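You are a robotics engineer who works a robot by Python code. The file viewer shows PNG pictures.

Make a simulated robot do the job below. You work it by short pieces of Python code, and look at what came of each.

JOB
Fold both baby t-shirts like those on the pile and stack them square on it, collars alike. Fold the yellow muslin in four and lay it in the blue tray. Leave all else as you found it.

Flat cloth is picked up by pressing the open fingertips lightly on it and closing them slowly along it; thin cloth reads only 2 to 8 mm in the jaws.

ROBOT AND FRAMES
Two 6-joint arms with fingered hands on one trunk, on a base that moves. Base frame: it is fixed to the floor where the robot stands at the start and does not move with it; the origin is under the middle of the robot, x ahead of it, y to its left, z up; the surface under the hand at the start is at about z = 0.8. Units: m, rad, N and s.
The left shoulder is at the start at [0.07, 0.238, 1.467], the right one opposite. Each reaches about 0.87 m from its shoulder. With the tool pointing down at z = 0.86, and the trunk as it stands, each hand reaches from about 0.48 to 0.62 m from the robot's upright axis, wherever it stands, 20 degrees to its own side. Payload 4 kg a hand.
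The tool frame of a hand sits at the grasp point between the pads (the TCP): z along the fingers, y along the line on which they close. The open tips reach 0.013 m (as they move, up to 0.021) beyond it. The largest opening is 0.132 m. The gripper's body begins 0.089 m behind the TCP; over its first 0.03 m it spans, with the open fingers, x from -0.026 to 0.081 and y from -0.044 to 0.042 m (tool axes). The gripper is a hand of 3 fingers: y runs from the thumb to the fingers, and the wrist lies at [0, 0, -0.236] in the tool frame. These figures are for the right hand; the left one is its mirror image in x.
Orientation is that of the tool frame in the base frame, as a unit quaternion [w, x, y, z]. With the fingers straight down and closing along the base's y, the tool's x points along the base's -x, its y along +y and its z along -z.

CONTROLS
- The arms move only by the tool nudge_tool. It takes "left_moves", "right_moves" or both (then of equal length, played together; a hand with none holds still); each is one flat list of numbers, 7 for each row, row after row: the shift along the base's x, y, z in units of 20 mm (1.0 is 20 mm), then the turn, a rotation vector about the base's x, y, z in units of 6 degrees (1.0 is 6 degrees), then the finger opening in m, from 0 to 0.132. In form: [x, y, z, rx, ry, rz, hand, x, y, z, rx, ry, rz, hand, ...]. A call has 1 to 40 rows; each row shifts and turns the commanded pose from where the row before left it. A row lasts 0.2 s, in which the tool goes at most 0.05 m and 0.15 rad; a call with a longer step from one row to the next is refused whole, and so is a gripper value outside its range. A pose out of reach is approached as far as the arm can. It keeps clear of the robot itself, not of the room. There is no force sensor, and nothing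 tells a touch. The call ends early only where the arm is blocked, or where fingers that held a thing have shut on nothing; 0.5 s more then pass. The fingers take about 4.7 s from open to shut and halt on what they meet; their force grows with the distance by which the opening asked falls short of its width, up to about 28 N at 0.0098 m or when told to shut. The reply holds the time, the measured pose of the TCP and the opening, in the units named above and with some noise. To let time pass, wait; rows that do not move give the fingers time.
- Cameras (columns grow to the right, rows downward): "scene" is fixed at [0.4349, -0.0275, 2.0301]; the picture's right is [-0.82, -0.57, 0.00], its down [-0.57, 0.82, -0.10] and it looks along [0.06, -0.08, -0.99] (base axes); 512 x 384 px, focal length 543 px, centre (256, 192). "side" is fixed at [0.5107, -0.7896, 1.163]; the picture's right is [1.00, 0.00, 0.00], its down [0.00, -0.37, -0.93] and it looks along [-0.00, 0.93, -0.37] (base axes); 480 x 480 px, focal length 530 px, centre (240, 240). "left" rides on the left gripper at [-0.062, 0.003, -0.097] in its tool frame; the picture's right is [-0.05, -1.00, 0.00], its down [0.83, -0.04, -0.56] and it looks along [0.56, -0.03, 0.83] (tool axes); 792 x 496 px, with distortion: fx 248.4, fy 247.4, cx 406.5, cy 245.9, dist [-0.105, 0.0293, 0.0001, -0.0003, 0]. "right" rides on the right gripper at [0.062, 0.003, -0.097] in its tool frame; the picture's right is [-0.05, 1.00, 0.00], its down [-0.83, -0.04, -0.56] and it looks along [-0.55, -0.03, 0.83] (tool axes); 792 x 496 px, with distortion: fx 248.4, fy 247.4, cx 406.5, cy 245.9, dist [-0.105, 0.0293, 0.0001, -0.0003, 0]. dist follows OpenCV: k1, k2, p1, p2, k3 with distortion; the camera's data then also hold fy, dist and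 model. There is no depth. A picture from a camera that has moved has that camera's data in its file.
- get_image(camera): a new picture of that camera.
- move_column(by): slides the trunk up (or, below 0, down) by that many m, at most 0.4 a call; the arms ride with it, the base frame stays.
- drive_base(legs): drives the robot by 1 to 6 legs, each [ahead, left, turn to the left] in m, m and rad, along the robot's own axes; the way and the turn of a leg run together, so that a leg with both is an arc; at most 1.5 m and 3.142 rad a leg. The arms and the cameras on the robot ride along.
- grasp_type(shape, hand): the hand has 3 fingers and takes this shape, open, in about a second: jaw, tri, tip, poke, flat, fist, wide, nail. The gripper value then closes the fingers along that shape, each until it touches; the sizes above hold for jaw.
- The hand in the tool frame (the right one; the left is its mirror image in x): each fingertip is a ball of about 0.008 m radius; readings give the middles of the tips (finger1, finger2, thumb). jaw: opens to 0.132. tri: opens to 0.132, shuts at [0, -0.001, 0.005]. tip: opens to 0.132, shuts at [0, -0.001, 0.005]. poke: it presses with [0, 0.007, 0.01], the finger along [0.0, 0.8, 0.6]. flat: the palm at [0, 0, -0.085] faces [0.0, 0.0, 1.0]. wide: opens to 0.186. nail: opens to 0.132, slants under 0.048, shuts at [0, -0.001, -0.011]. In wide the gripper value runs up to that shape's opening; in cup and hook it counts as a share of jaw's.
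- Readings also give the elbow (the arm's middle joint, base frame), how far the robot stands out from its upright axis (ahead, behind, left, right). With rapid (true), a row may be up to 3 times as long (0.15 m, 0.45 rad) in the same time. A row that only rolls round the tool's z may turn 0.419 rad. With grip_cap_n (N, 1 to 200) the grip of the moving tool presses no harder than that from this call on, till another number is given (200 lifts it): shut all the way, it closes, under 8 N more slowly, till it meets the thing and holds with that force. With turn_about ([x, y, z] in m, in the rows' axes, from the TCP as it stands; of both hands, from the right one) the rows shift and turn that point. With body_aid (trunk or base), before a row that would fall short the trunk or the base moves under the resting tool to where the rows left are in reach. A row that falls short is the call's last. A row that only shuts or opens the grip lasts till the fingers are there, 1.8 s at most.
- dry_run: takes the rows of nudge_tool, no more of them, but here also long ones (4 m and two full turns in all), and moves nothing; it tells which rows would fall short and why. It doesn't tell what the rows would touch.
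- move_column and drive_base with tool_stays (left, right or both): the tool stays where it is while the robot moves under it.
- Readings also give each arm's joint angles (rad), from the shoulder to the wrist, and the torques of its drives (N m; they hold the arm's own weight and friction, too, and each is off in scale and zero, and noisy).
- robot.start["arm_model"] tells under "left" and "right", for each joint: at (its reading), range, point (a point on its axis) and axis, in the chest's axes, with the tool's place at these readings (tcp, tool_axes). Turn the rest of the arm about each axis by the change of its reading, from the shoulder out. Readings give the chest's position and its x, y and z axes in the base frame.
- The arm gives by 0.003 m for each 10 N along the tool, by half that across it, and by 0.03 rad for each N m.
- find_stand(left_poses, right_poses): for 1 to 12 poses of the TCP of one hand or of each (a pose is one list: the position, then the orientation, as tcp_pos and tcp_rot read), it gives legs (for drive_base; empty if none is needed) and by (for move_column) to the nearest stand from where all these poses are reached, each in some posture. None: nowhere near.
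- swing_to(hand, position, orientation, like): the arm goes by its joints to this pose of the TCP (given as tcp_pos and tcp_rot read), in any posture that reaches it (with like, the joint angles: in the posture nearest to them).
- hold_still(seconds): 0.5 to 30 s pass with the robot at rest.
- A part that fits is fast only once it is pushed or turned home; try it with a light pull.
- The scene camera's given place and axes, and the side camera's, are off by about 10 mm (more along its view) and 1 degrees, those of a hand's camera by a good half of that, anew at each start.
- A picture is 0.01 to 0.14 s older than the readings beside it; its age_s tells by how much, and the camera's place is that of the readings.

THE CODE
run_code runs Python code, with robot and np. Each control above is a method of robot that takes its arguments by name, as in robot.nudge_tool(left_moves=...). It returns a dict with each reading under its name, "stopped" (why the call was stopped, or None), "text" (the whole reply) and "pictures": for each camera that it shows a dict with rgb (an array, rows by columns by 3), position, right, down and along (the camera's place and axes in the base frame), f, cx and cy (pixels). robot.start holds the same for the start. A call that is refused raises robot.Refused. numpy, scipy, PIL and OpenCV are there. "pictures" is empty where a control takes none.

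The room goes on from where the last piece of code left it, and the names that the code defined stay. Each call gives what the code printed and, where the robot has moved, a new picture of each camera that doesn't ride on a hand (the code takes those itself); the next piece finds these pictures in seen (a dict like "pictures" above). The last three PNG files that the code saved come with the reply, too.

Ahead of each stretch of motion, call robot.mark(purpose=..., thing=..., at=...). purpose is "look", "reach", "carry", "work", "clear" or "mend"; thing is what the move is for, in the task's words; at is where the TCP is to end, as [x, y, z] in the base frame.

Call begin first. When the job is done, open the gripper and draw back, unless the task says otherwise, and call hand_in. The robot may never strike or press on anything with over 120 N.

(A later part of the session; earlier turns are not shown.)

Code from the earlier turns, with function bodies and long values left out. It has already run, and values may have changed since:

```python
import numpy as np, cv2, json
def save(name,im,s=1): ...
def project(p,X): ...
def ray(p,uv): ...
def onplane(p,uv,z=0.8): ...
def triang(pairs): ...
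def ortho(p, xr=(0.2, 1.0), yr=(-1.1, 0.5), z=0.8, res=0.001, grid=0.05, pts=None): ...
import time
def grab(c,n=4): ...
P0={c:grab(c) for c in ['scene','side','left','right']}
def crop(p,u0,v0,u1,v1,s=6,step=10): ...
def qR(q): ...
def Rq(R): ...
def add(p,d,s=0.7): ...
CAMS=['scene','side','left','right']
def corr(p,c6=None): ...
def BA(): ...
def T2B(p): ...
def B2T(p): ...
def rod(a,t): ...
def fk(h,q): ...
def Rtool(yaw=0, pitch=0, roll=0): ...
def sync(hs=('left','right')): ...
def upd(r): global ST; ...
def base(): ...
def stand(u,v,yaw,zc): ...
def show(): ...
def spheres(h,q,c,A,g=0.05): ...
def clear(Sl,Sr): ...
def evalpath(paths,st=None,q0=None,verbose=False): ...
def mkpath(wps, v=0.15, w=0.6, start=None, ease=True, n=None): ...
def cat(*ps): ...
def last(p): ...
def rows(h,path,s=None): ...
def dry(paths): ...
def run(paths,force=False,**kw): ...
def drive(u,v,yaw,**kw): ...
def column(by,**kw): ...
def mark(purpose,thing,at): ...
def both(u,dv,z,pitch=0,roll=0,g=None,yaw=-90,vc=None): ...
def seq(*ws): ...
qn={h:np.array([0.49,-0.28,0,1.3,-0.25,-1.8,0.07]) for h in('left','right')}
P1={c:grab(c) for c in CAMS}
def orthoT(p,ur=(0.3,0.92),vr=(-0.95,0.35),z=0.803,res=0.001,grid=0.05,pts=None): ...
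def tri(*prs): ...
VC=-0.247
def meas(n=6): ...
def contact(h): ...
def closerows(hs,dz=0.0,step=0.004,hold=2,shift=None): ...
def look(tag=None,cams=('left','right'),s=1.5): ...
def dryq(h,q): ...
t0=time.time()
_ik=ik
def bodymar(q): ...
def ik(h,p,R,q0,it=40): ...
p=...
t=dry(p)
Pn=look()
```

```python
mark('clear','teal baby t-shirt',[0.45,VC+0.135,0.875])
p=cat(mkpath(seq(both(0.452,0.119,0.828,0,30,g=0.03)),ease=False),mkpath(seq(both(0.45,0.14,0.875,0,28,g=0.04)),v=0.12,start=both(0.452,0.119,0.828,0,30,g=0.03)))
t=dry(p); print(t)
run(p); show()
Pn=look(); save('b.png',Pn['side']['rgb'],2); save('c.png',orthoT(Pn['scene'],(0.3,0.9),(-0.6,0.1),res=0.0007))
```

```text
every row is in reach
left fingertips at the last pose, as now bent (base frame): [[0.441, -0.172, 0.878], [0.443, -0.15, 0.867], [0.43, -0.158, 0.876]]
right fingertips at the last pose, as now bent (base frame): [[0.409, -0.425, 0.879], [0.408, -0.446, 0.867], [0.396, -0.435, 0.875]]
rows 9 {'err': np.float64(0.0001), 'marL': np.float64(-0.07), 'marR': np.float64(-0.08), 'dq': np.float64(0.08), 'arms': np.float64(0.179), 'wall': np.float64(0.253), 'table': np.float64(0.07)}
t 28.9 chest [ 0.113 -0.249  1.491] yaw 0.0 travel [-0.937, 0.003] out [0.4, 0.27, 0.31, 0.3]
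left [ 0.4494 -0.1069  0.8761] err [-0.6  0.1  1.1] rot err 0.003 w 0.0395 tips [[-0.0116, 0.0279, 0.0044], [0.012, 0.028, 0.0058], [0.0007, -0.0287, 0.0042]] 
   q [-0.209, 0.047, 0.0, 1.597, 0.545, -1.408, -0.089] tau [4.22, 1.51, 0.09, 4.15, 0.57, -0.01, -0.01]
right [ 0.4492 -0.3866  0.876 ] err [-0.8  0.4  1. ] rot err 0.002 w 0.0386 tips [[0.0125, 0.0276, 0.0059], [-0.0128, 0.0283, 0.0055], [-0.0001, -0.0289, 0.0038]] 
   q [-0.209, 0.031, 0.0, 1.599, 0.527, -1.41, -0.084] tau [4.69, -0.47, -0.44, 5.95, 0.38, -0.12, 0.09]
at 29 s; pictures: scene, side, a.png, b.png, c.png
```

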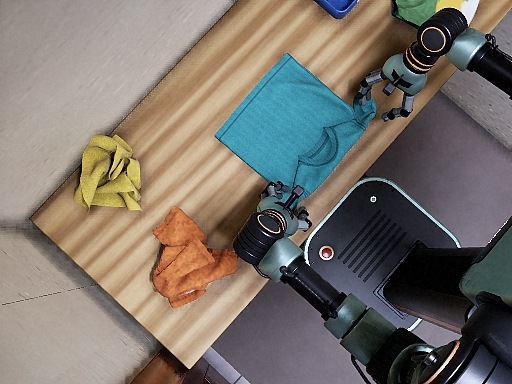

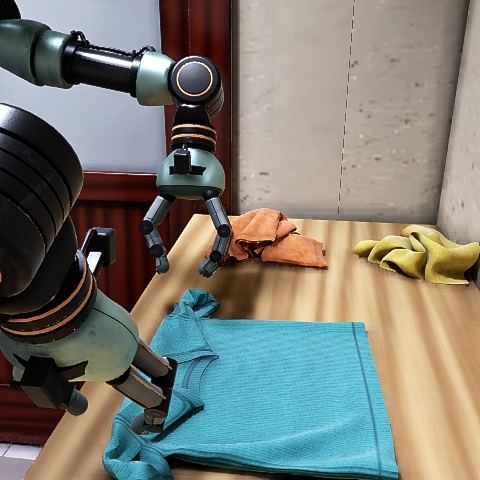

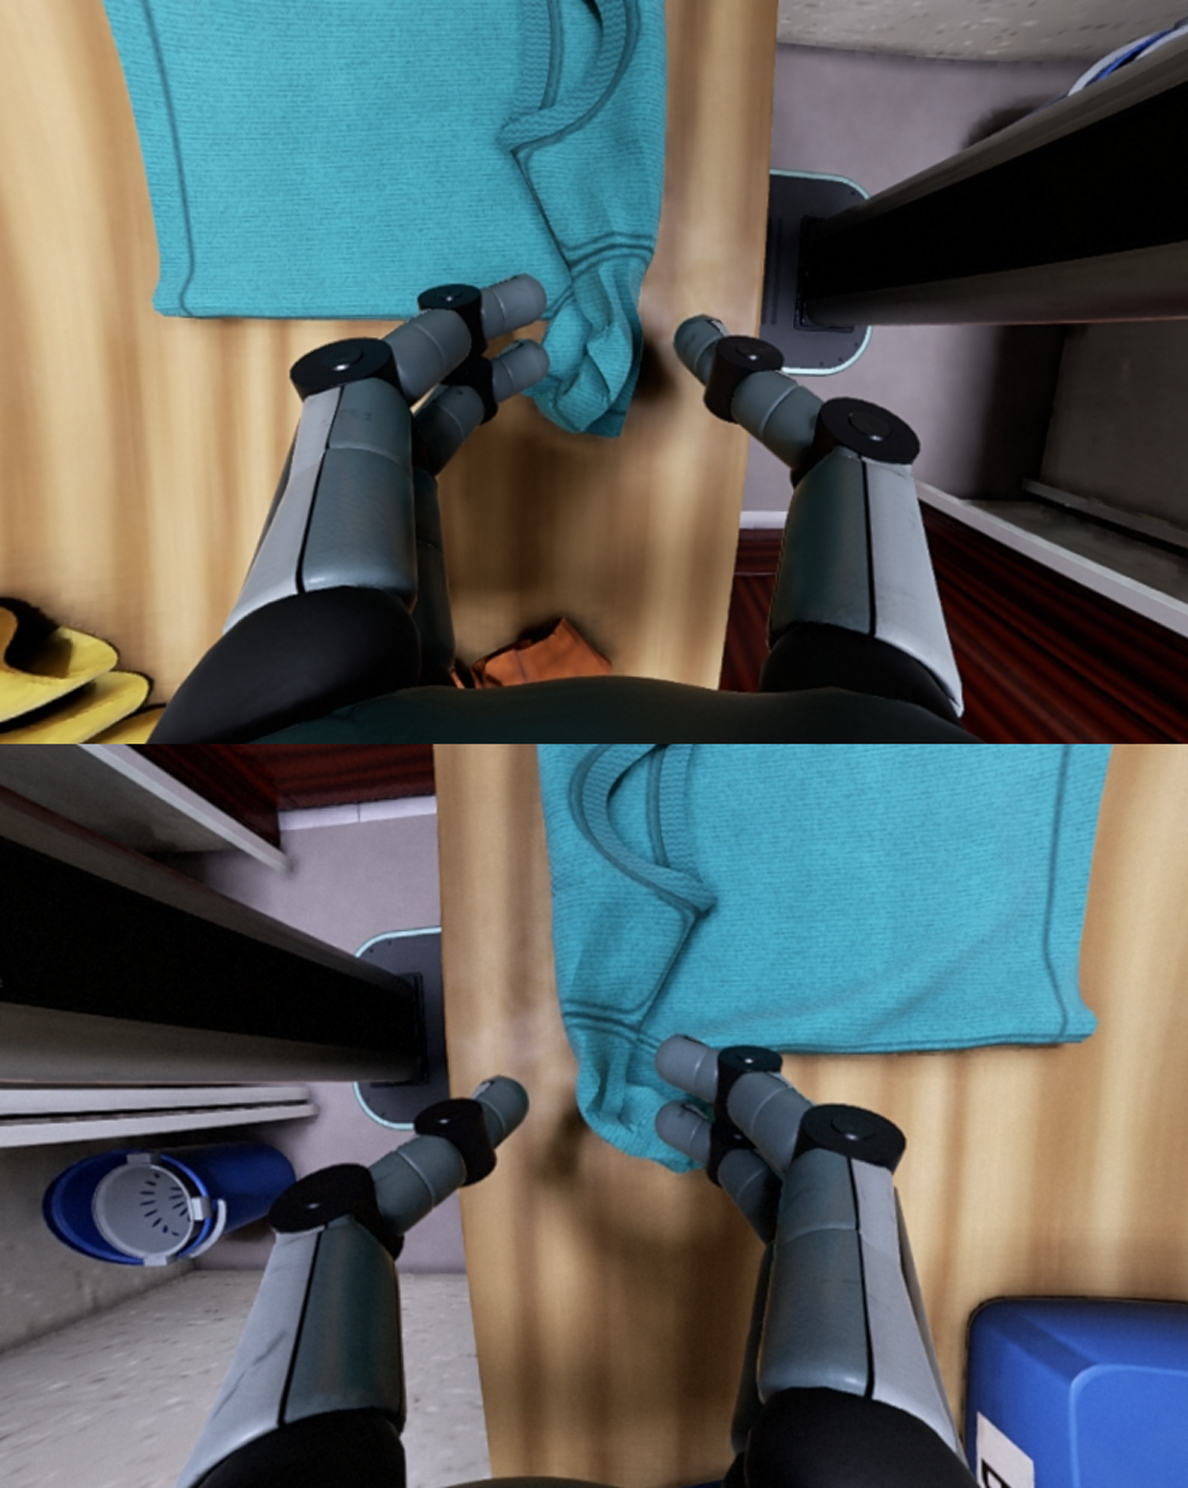

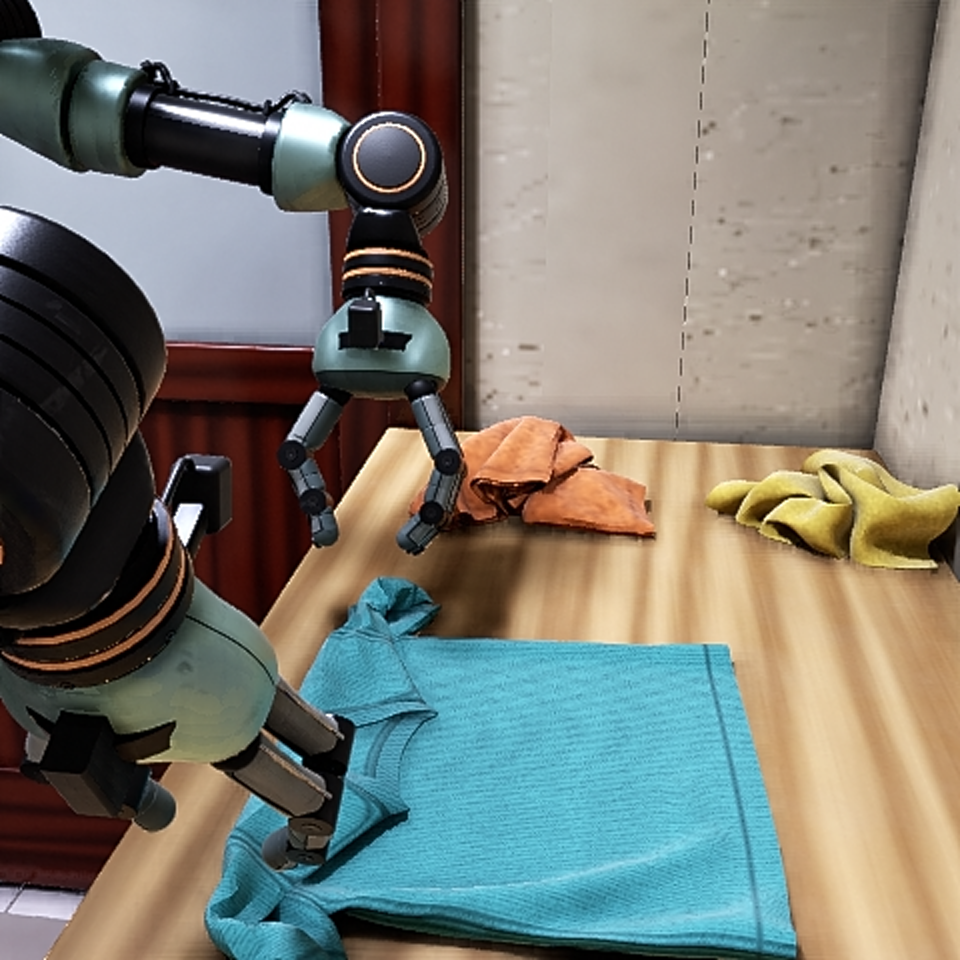

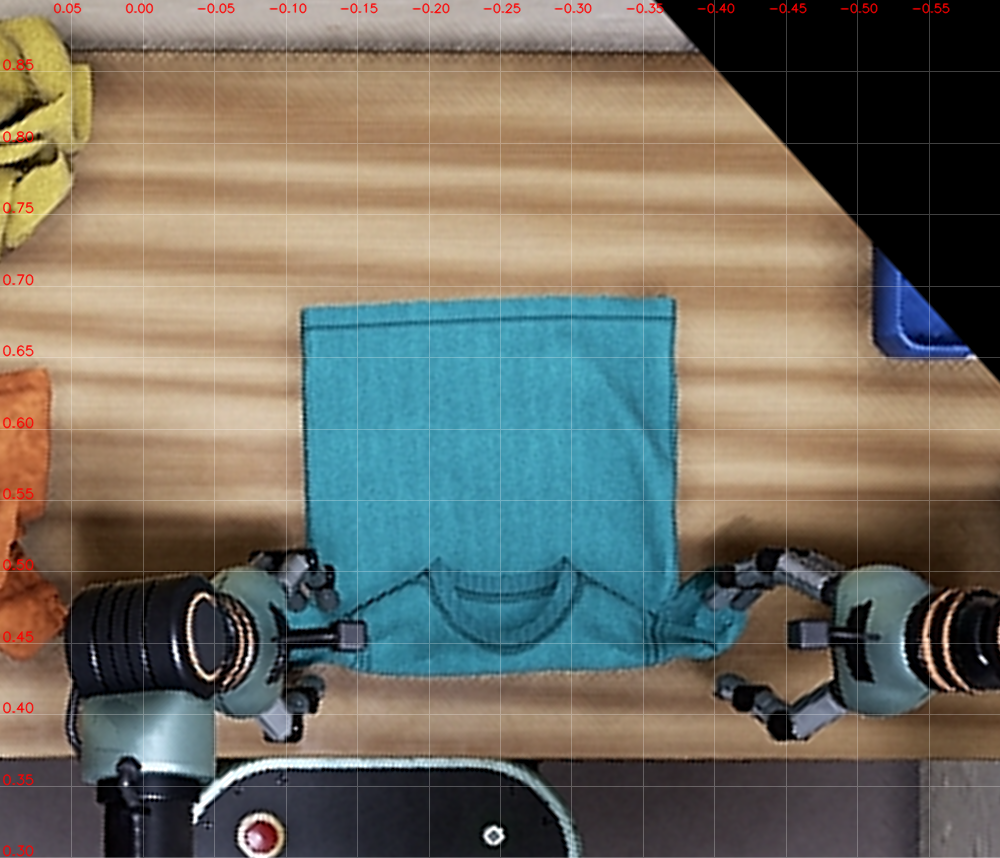

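```python
def bodymar(q): return q[1]-np.interp(q[0],[-0.6,-0.3,-0.14,0,0.2,0.4,0.6,0.8,1.0,1.4],[0.2,0.07,-0.01,-0.05,-0.12,-0.18,-0.25,-0.30,-0.32,-0.35])
def tipz(R,g):
    # lowest point of the three tips under the TCP
    T=np.array([[0.012,0.008+g/2,0.005],[-0.012,0.008+g/2,0.005],[0,-0.009-g/2,0.004]])@R.T
    return T[:,2]-0.008
VC=-0.245
p=mkpath(seq(both(0.55,0.125,0.93,0,22,g=0.03),both(0.655,0.105,0.985,0,12,g=0.02)),v=0.18)
print(evalpath(p)[0]); t=dry(p); print(t)
for zc in [1.33,1.35,1.37]:
    print(zc,evalpath(seq(both(0.655,0.105,0.815,0,0,g=0.02),both(0.717,0.108,0.815,0,0,g=0.02)),stand(0.11,-0.249,0,zc),qn)[0])
```

```text
{'err': np.float64(0.0), 'marL': np.float64(0.01), 'marR': np.float64(-0.01), 'dq': np.float64(0.1), 'arms': np.float64(0.077), 'wall': np.float64(0.166), 'table': np.float64(0.127)}
every row is in reach
left fingertips at the last pose, as now bent (base frame): [[0.66, -0.231, 0.983], [0.663, -0.208, 0.977], [0.605, -0.212, 0.982]]
right fingertips at the last pose, as now bent (base frame): [[0.639, -0.414, 0.983], [0.636, -0.437, 0.978], [0.581, -0.42, 0.982]]
1.33 {'err': np.float64(0.0001), 'marL': np.float64(-0.08), 'marR': np.float64(-0.09), 'dq': np.float64(0.46), 'arms': np.float64(0.03), 'wall': np.float64(0.103), 'table': np.float64(0.069)}
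1.35 {'err': np.float64(0.0001), 'marL': np.float64(-0.06), 'marR': np.float64(-0.08), 'dq': np.float64(0.53), 'arms': np.float64(0.03), 'wall': np.float64(0.103), 'table': np.float64(0.069)}
1.37 {'err': np.float64(0.0002), 'marL': np.float64(-0.05), 'marR': np.float64(-0.06), 'dq': np.float64(0.76), 'arms': np.float64(0.03), 'wall': np.float64(0.102), 'table': np.float64(0.069)}
at 29 s; pictures: scene, side
```

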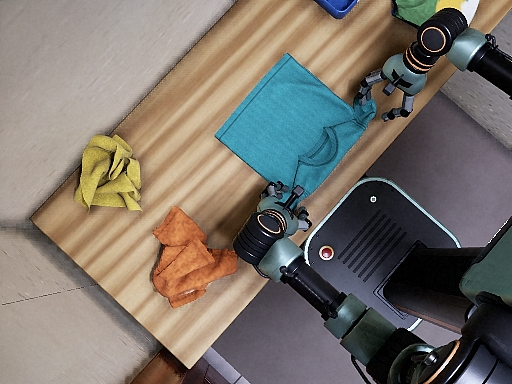

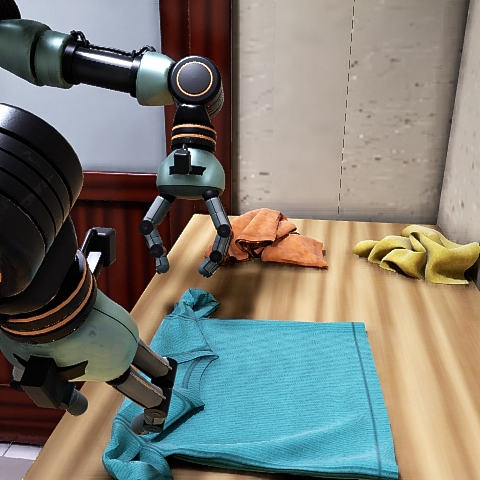

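```python
def zfor(R,g,zc=0.8005): return zc-tipz(R,g).min()
zz=zfor(Rtool(-90,0,12),0.02); print(zz)
p=mkpath(seq(both(0.55,0.125,0.92,0,24,g=0.03),both(0.65,0.108,0.965,0,12,g=0.02)),v=0.18)
assert dry(p).startswith('every')
mark('reach','teal baby t-shirt',[0.65,VC+0.108,zz])
run(p); column(-0.12); 
Pa={c:grab(c,2) for c in CAMS}
p=cat(mkpath(seq(both(0.65,0.108,zz,0,12,g=0.02)),v=0.06),mkpath(seq(both(0.712,0.111,zz,0,12,g=0.02)),v=0.06,start=both(0.65,0.108,zz,0,12,g=0.02)))
t=dry(p); print(t); assert t.startswith('every')
mark('work','teal baby t-shirt',[0.712,VC+0.111,zz])
run(p); show()
Pn=look(); save('b.png',Pn['side']['rgb'],2); save('c.png',orthoT(Pn['scene'],(0.3,0.9),(-0.6,0.1),res=0.0007))
```

```text
0.8158856782934821
rows 8 {'err': np.float64(0.0), 'marL': np.float64(0.02), 'marR': np.float64(0.0), 'dq': np.float64(0.1), 'arms': np.float64(0.083), 'wall': np.float64(0.172), 'table': np.float64(0.125)}
every row is in reach
left fingertips at the last pose, as now bent (base frame): [[0.709, -0.231, 0.811], [0.711, -0.207, 0.807], [0.673, -0.214, 0.811]]
right fingertips at the last pose, as now bent (base frame): [[0.686, -0.427, 0.813], [0.683, -0.45, 0.808], [0.647, -0.434, 0.811]]
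rows 11 {'err': np.float64(0.0002), 'marL': np.float64(0.02), 'marR': np.float64(0.0), 'dq': np.float64(0.11), 'arms': np.float64(0.083), 'wall': np.float64(0.11), 'table': np.float64(0.068)}
t 35.9 chest [ 0.113 -0.249  1.372] yaw 0.0 travel [-0.817, 0.123] out [0.66, 0.27, 0.3, 0.3]
left [ 0.7128 -0.1338  0.8178] err [0.8 0.2 1.9] rot err 0.006 w 0.0191 tips [[-0.0123, 0.0179, 0.006], [0.0117, 0.018, 0.0059], [0.0001, -0.0193, 0.004]] 
   q [0.714, -0.124, 0.0, 0.621, 0.12, -1.316, 0.054] tau [11.9, -0.99, 0.01, 3.25, -0.27, 0.28, 0.03]
right [ 0.7131 -0.3565  0.8182] err [ 1.1 -0.5  2.3] rot err 0.004 w 0.0202 tips [[0.0126, 0.018, 0.0053], [-0.0117, 0.0179, 0.0062], [0.0002, -0.0188, 0.0044]] 
   q [0.728, -0.138, 0.0, 0.595, 0.105, -1.307, 0.063] tau [13.13, -1.1, -0.55, 4.98, -0.09, 0.21, 0.07]
at 36 s; pictures: scene, side, a.png, b.png, c.png
```

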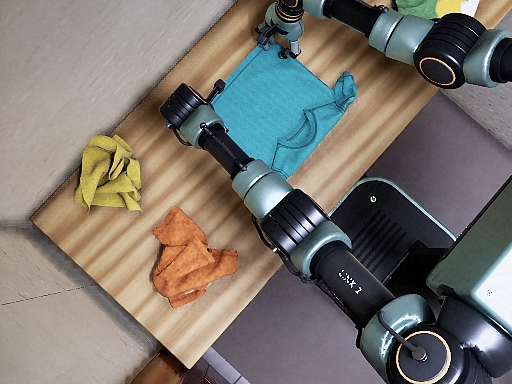

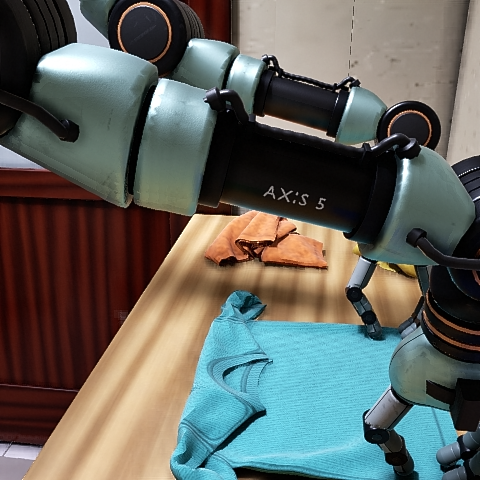

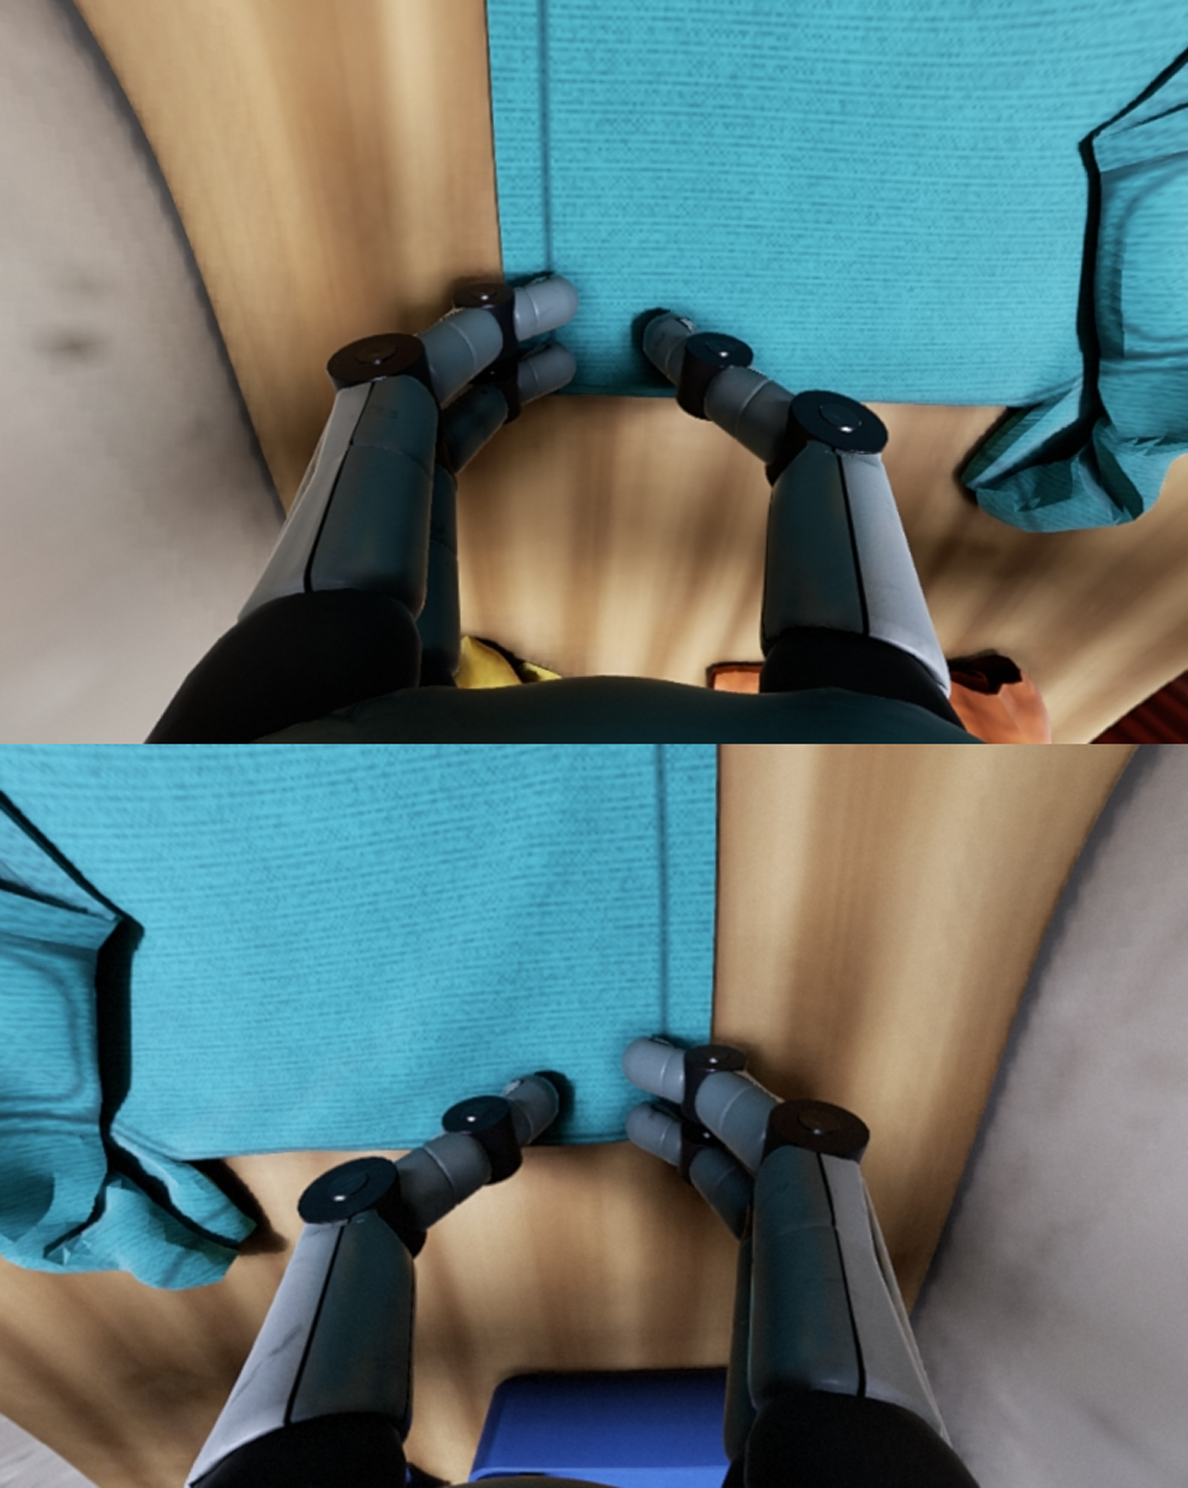

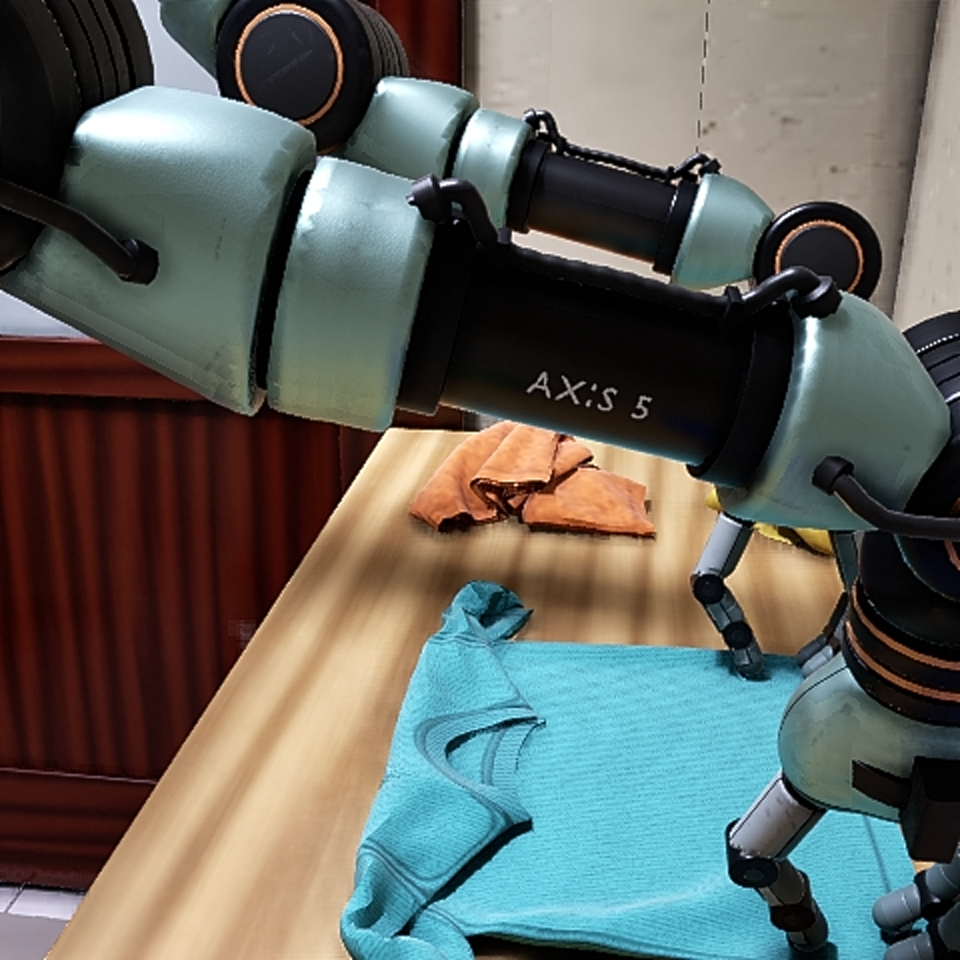

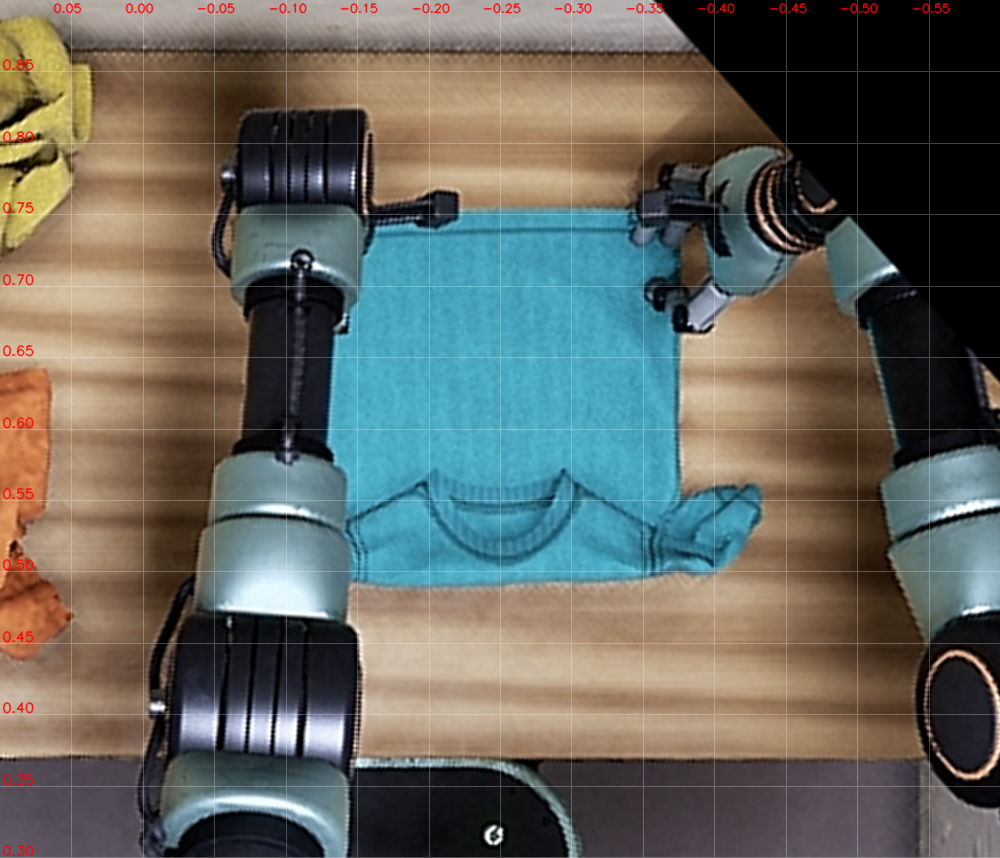

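```python
mark('clear','teal baby t-shirt',[0.712,VC+0.111,0.935])
column(0.118); show()
Pn={c:grab(c,2) for c in CAMS}
for nm,pp,uv in [('bucket foot',P0['left'],(505,301)),('bucket foot',P1['left'],(480,305)),('rear thing L',P0['left'],(368,312)),('rear thing R',P0['left'],(417,315)),('rear thing L',P1['left'],(338,322)),('rail L',P0['left'],(369,277)),('rail R',P0['left'],(480,287))]:
    print(nm,np.round(B2T(onplane(corr(pp),uv,0.0)),2))
print(tri((P0['left'],(369,277)),(P1['left'],(339,292))))
def margin(h,poses,st,q0=None):
    c,A=st; q=np.array(qn[h] if q0 is None else q0); m=9; wl=9
    for p,R in poses:
        q,e,mar=ik(h,A.T@(np.array(p)-c),A.T@R,q,it=60)
        m=min(m,mar if e<1e-3 else min(mar,0)-e*10, q[3]-0.35)
        if m<-0.3: break
    return m
def search(h,poses,us,vs,yaws,zs,top=6):
    out=[]
    for yaw in yaws:
        a=np.radians(abs(yaw)); umax=0.36-(0.243*np.cos(a)+0.185*np.sin(a))
        for du in us:
            for v in vs:
                for z in zs:
                    out.append((round(margin(h,poses,stand(umax-du,v,yaw,z)),3),round(umax-du,3),v,yaw,z))
    out.sort(reverse=True); return out[:top]
poses=[((0.549,-0.248,0.82),Rtool(-90,-7,0)),((0.48,-0.248,0.88),Rtool(-90,10,0)),((0.415,-0.248,0.825),Rtool(-90,25,0)),
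       ((0.53,-0.05,0.815),Rtool(-180,0,0)),((0.53,-0.18,0.92),Rtool(-180,0,0)),((0.53,-0.31,0.825),Rtool(-180,0,10)),
       ((0.735,-0.125,0.815),Rtool(-180,0,0)),((0.735,-0.235,0.825),Rtool(-180,0,15))]
t0=time.time()
for r_ in search('left',poses,[0,0.04],[-0.35,-0.42,-0.49,-0.55],[0,-10,-20,-30],[1.36,1.40,1.44],10): print(r_)
print(time.time()-t0)
```

```text
t 38.4 chest [ 0.116 -0.249  1.489] yaw 0.0 travel [-0.935, 0.005] out [0.66, 0.27, 0.3, 0.3]
left [ 0.7137 -0.1332  0.9318] err [0. 0. 0.] rot err 0.000 w 0.0191 tips [[-0.0123, 0.0179, 0.006], [0.0122, 0.0184, 0.0048], [0.0001, -0.0193, 0.004]] 
   q [0.714, -0.122, 0.0, 0.616, 0.122, -1.314, 0.052] tau [14.32, -3.17, -0.02, 4.57, 0.1, -0.05, 0.1]
right [ 0.7134 -0.3564  0.9322] err [0. 0. 0.] rot err 0.000 w 0.0204 tips [[0.0126, 0.018, 0.0053], [-0.0116, 0.0182, 0.0049], [0.0002, -0.0188, 0.0044]] 
   q [0.723, -0.138, 0.0, 0.599, 0.106, -1.309, 0.063] tau [15.54, -2.94, -0.06, 5.81, 0.11, -0.07, 0.11]
bucket foot [-0.53 -0.61  0.  ]
bucket foot [-0.53 -0.63  0.  ]
rear thing L [-0.79  0.28  0.  ]
rear thing R [-0.76 -0.06  0.  ]
rear thing L [-0.76  0.34  0.  ]
rail L [-0.47  0.3   0.  ]
rail R [-0.43 -0.4   0.  ]
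(array([-0.4595,  0.3001,  0.0038]), array([0.0025, 0.0025]))
(np.float64(0.013), np.float64(0.057), -0.42, -30, 1.4)
(np.float64(-0.038), np.float64(0.089), -0.49, -10, 1.36)
(np.float64(-0.068), np.float64(0.057), -0.42, -30, 1.44)
(np.float64(-0.123), np.float64(0.068), -0.49, -20, 1.4)
(np.float64(-0.149), np.float64(0.068), -0.42, -20, 1.36)
(np.float64(-0.159), np.float64(0.068), -0.42, -20, 1.4)
(np.float64(-0.163), np.float64(0.089), -0.55, -10, 1.36)
(np.float64(-0.204), np.float64(0.017), -0.35, -30, 1.4)
(np.float64(-0.204), np.float64(0.017), -0.35, -30, 1.36)
(np.float64(-0.206), np.float64(0.117), -0.55, 0, 1.36)
1.9569940567016602
at 38 s; pictures: scene, side
```

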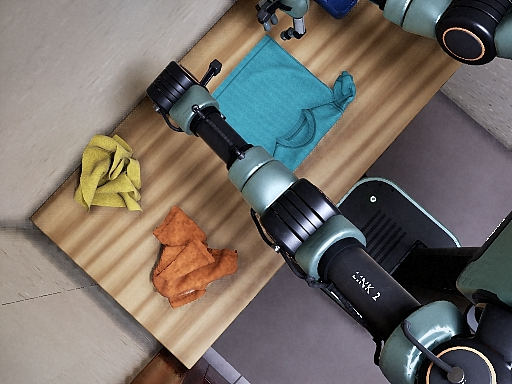

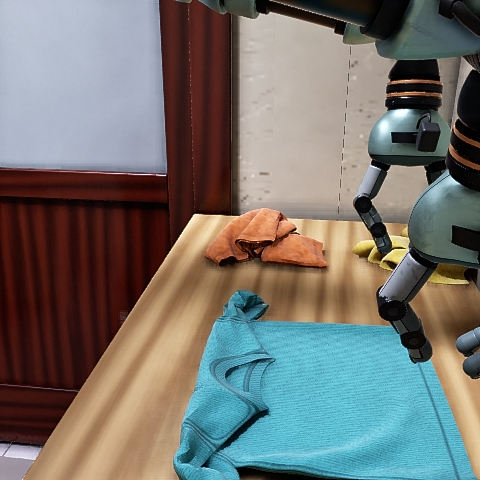

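```python
groups=[poses[:3],poses[3:6],poses[6:]]
for yaw,v in [(0,-0.50),(0,-0.54),(-10,-0.46),(-10,-0.5),(-15,-0.44),(-15,-0.48),(-20,-0.42),(-20,-0.46)]:
    a=np.radians(abs(yaw)); u=0.36-(0.243*np.cos(a)+0.185*np.sin(a))
    print(yaw,v,round(u,3),[[float(round(margin('left',g,stand(u,v,yaw,z)),2)) for z in [1.32,1.36,1.40,1.44,1.49]] for g in groups])
```

```text
0 -0.5 0.117 [[-0.09, -0.11, -0.13, -0.14, -0.14], [-0.28, -0.24, -0.21, -0.17, -0.12], [0.22, -13.93, -0.25, -0.49, -0.8]]
0 -0.54 0.117 [[0.09, 0.13, 0.06, 0.01, -0.01], [-0.13, -0.12, -0.1, -0.07, -0.04], [0.04, -0.32, -0.35, -0.59, -0.88]]
-10 -0.46 0.089 [[-0.12, -0.14, -0.15, -0.16, -0.16], [-0.15, -0.13, -0.11, -0.08, -0.04], [0.33, 0.19, -14.19, -0.36, -0.68]]
-10 -0.5 0.089 [[0.11, 0.11, 0.05, 0.0, -0.04], [-0.01, -0.01, -0.0, 0.01, 0.03], [0.34, -0.02, -0.32, -0.45, -0.78]]
-15 -0.44 0.077 [[-0.13, -0.14, -0.15, -0.16, -0.17], [-0.08, -0.07, -0.05, -0.04, -0.01], [0.39, 0.32, -0.16, -0.28, -0.62]]
-15 -0.48 0.077 [[0.14, 0.11, 0.04, -0.0, -0.05], [0.06, 0.05, 0.05, 0.05, 0.07], [0.39, 0.2, -13.12, -0.38, -0.72]]
-20 -0.42 0.068 [[-0.13, -0.15, -0.16, -0.17, -0.17], [-0.01, -0.01, -0.0, 0.01, 0.03], [0.36, 0.42, 0.11, -0.31, -0.55]]
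-20 -0.46 0.068 [[0.16, 0.1, 0.04, -0.01, -0.05], [0.1, 0.11, 0.1, 0.1, 0.1], [0.36, 0.34, -0.16, -0.35, -0.63]]
at 38 s; pictures: none, as the robot has not moved
```

```python
def via(st,p,R,g=None):
    c,A=st; c0,A0=base(); return (c0+A0@A.T@(np.array(p,float)-c),A0@A.T@R,g)
def chest(p,R,g=None):
    c0,A0=base(); return (c0+A0@np.array(p,float),A0@R,g)
stB=stand(0.077,-0.48,-15,1.35)
wl=via(stB,(0.549,-0.248,0.87),Rtool(-90,-5,0),0.022)
wr=chest((0.53,-0.17,-0.41),Rtool(-90,5,5),0.03)
p=mkpath({'left':[wl],'right':[wr]},v=0.18)
ev,qe=evalpath(p); print(ev,np.round(qe['left'],2),np.round(qe['right'],2)); t=dry(p); print(t)
print(clear(spheres('left',qe['left'],*stB),spheres('right',qe['right'],*stB)))
assert t.startswith('every')
mark('reach','teal baby t-shirt',[0.549,-0.248,0.87])
run(p); drive(0.077,-0.48,-15); show()
Pa={c:grab(c,2) for c in CAMS}
column(-0.139); show()
Pn=look(); save('b.png',Pn['side']['rgb'],2); save('c.png',np.hstack([orthoT(Pa['left'],(0.4,0.8),(-0.45,0.0),res=0.0006,z=0.81),orthoT(Pn['left'],(0.4,0.8),(-0.45,0.0),res=0.0006,z=0.81)]))
```

```text
{'err': np.float64(0.0002), 'marL': np.float64(0.12), 'marR': np.float64(0.03), 'dq': np.float64(0.23), 'arms': np.float64(0.104), 'wall': np.float64(0.113), 'table': np.float64(0.188)} [ 0.01  0.43  0.    1.82  0.47 -1.88  0.37] [ 0.37 -0.14  0.    1.63 -0.05 -1.92  0.03]
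every row is in reach
left fingertips at the last pose, as now bent (base frame): [[0.533, 0.028, 1.001], [0.529, 0.052, 1.002], [0.495, 0.035, 1.006]]
right fingertips at the last pose, as now bent (base frame): [[0.61, -0.481, 1.076], [0.607, -0.505, 1.074], [0.572, -0.489, 1.072]]
(np.float64(0.3508807921340925), np.float64(0.03877839418114104), np.float64(0.12367151422451095))
rows 10 {'err': np.float64(0.0002), 'marL': np.float64(0.12), 'marR': np.float64(0.03), 'dq': np.float64(0.23), 'arms': np.float64(0.104), 'wall': np.float64(0.113), 'table': np.float64(0.188)}
t 43.2 chest [ 0.081 -0.477  1.489] yaw -15.1 travel [-0.935, 0.005] out [0.59, 0.27, 0.44, 0.3]
left [ 0.5495 -0.2447  1.0094] err [0. 0. 0.] rot err 0.000 w 0.0208 tips [[-0.0116, 0.0196, 0.0062], [0.0115, 0.0188, 0.006], [0.0001, -0.0199, 0.0044]] 
   q [0.0, 0.431, 0.0, 1.829, 0.473, -1.888, 0.372] tau [6.43, 9.84, -0.34, 3.71, -0.04, -0.04, 0.0]
right [ 0.5477 -0.779   1.0775] err [0. 0. 0.] rot err 0.000 w 0.0279 tips [[0.0125, 0.0221, 0.0059], [-0.0121, 0.0217, 0.0061], [-0.0003, -0.0238, 0.0039]] 
   q [0.368, -0.145, 0.0, 1.651, -0.059, -1.929, 0.031] tau [12.36, -3.05, -0.4, 5.61, 0.13, 0.08, 0.06]
t 45.5 chest [ 0.082 -0.474  1.35 ] yaw -15.1 travel [-0.796, 0.144] out [0.59, 0.27, 0.44, 0.3]
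left [ 0.5498 -0.2425  0.871 ] err [0. 0. 0.] rot err 0.000 w 0.0208 tips [[-0.0116, 0.0196, 0.0062], [0.0115, 0.0188, 0.006], [0.0001, -0.0199, 0.0044]] 
   q [0.002, 0.433, 0.0, 1.833, 0.473, -1.89, 0.374] tau [6.18, 7.81, -0.34, 3.66, -0.08, 0.0, -0.05]
right [ 0.5481 -0.7765  0.9398] err [0. 0. 0.] rot err 0.000 w 0.0279 tips [[0.0125, 0.0221, 0.0059], [-0.0121, 0.0217, 0.0061], [-0.0003, -0.0238, 0.0039]] 
   q [0.368, -0.147, 0.0, 1.653, -0.059, -1.93, 0.031] tau [11.76, -2.41, -0.09, 5.81, 0.12, 0.14, 0.06]
at 45 s; pictures: scene, side, a.png, b.png, c.png
```

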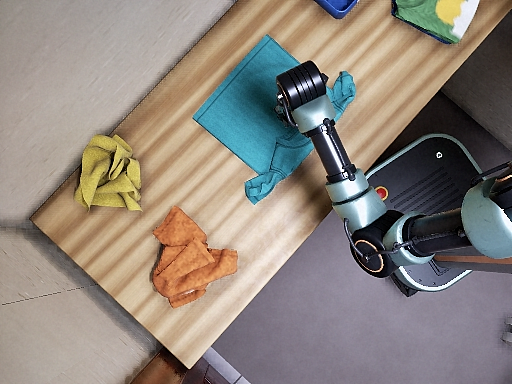

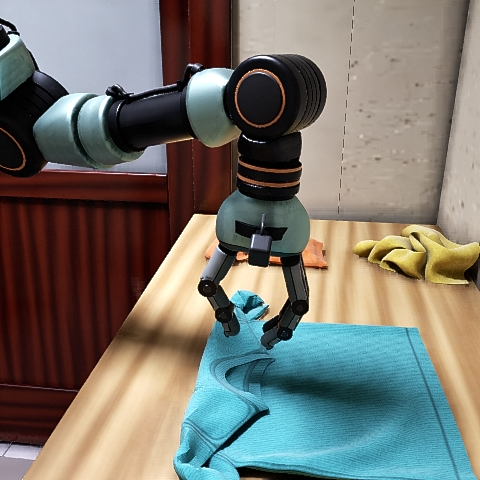

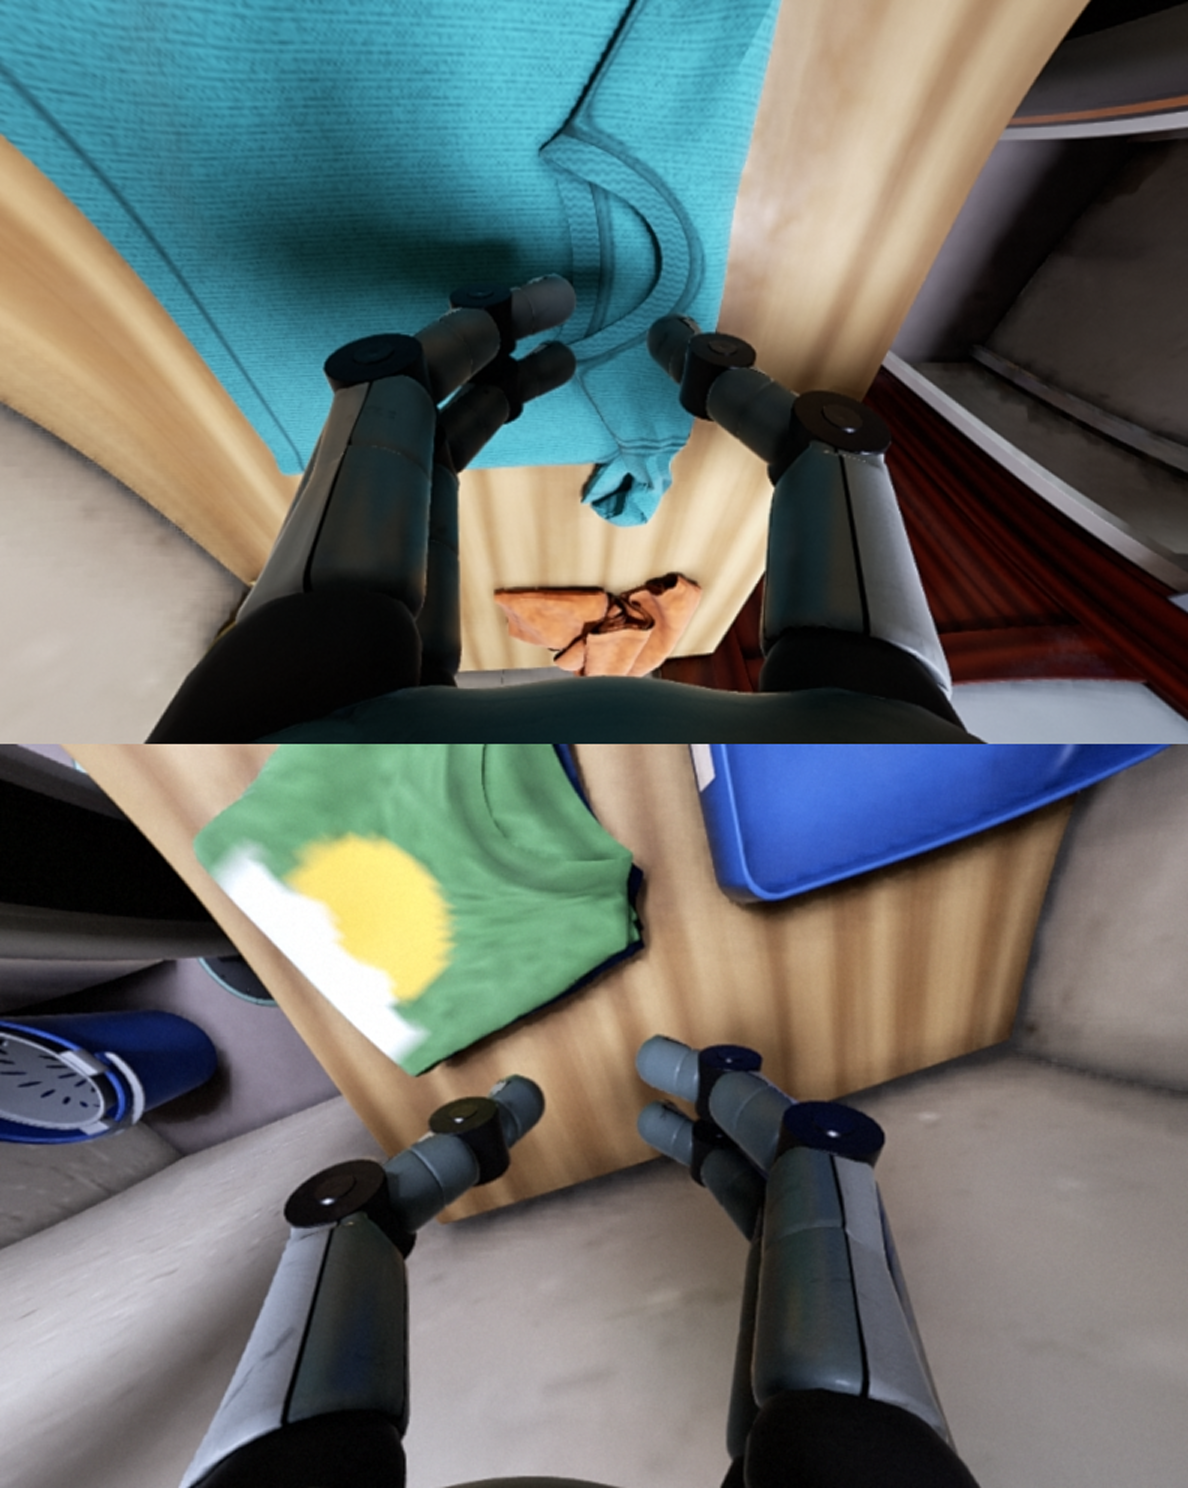

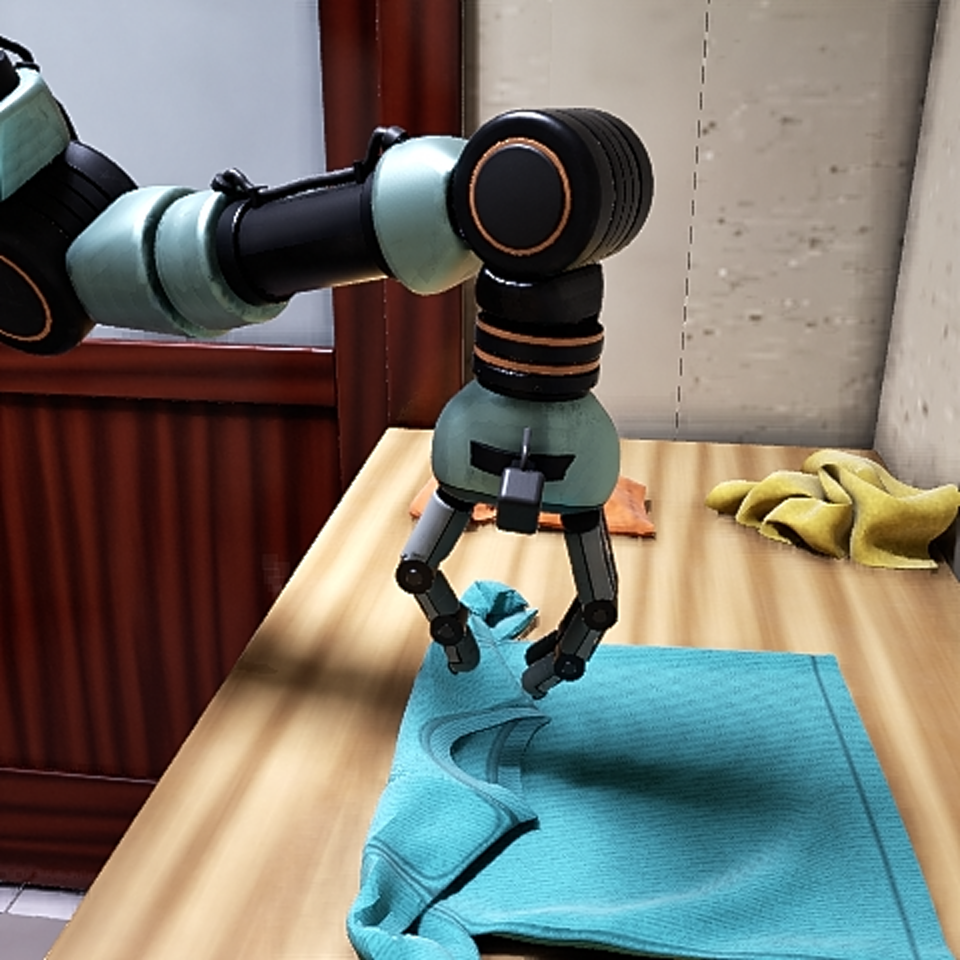

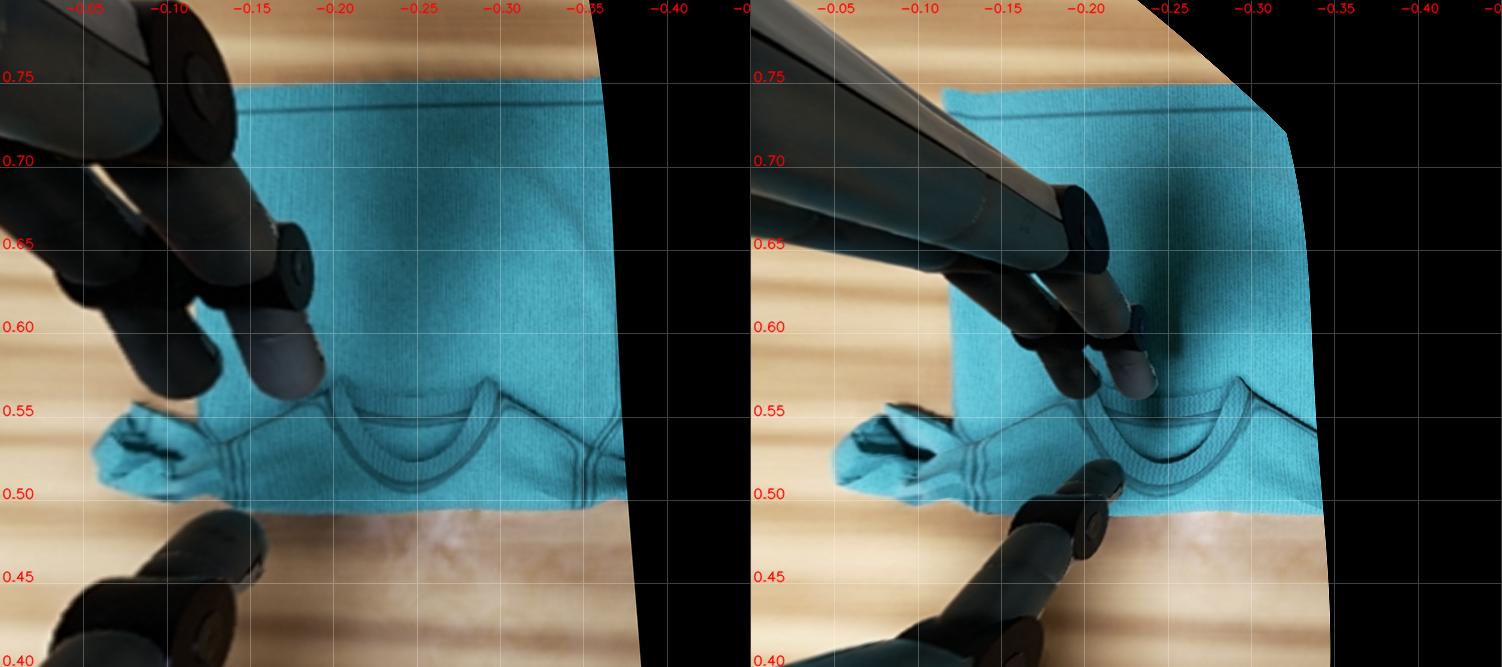

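```python
def one(h,*wps,v=0.15,w=0.6,start=None,ease=True): return mkpath({h:list(wps)},v=v,w=w,start=start,ease=ease)
def go(p,**kw):
    t=dry(p)
    if not t.startswith('every'): print(t); raise RuntimeError('dry')
    return run(p,**kw)
def handcrop(Pn,h,name='a.png',s=4): save(name,crop(Pn[h],220,90,600,340,s,20))
mark('reach','teal baby t-shirt',[0.5465,-0.249,0.819])
go(one('left',((0.5465,-0.249,0.835),Rtool(-90,2,0),0.019),((0.5465,-0.249,0.8188),None,None),v=0.06)); show()
Pa={c:grab(c,2) for c in ['left','side']}
go(closerows(['left'])); show()
Pn={c:grab(c,2) for c in ['left','side']}
save('a.png',np.vstack([crop(Pa['left'],250,120,560,320,4,20),crop(Pn['left'],250,120,560,320,4,20)]))
save('b.png',np.vstack([crop(Pa['side'],160,280,360,440,5,20),crop(Pn['side'],160,280,360,440,5,20)]))
```

```text
rows 6 {'err': np.float64(0.0001), 'marL': np.float64(0.14), 'marR': np.float64(1.0), 'dq': np.float64(0.06), 'arms': np.float64(0.35), 'wall': np.float64(0.047), 'table': np.float64(0.073)}
t 46.9 chest [ 0.082 -0.475  1.35 ] yaw -15.1 travel [-0.796, 0.144] out [0.59, 0.27, 0.41, 0.3]
left [ 0.5465 -0.2493  0.8179] err [ 0.  -0.3 -0.9] rot err 0.005 w 0.0178 tips [[-0.0115, 0.0185, 0.0065], [0.0117, 0.017, 0.0051], [-0.0004, -0.0175, 0.0038]] 
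   q [-0.108, 0.36, 0.0, 1.803, 0.344, -1.648, 0.342] tau [4.47, 7.91, -0.1, 3.86, 0.09, 0.07, -0.01]
right [ 0.5483 -0.7769  0.939 ] err [ 0.2 -0.4 -0.8] rot err 0.002 w 0.0279 tips [[0.0125, 0.0221, 0.0059], [-0.0121, 0.0217, 0.0061], [-0.0003, -0.0238, 0.0039]] 
   q [0.368, -0.145, 0.0, 1.649, -0.059, -1.929, 0.031] tau [12.23, -2.24, -0.24, 5.87, 0.13, 0.07, 0.02]
rows 7 {'err': np.float64(0.0), 'marL': np.float64(0.36), 'marR': np.float64(1.0), 'dq': np.float64(0.0), 'arms': np.float64(0.351), 'wall': np.float64(0.046), 'table': np.float64(0.073)}
t 48.7 chest [ 0.082 -0.474  1.35 ] yaw -15.1 travel [-0.796, 0.144] out [0.59, 0.27, 0.41, 0.3]
left [ 0.5462 -0.2489  0.8176] err [-0.3  0.1 -1.2] rot err 0.005 w 0.0053 tips [[-0.0122, 0.0073, 0.0027], [0.0127, 0.0035, 0.0016], [0.0003, -0.0042, 0.0007]] 
   q [-0.11, 0.361, 0.0, 1.801, 0.344, -1.646, 0.344] tau [5.56, 7.33, -0.36, 4.13, -0.05, -0.03, 0.03]
right [ 0.5482 -0.7767  0.939 ] err [ 0.1 -0.2 -0.8] rot err 0.002 w 0.0279 tips [[0.0125, 0.0221, 0.0059], [-0.0121, 0.0217, 0.0061], [-0.0003, -0.0238, 0.0039]] 
   q [0.368, -0.145, 0.0, 1.649, -0.059, -1.929, 0.031] tau [12.03, -2.39, -0.12, 5.79, 0.1, 0.06, 0.04]
at 49 s; pictures: scene, side, a.png, b.png
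```

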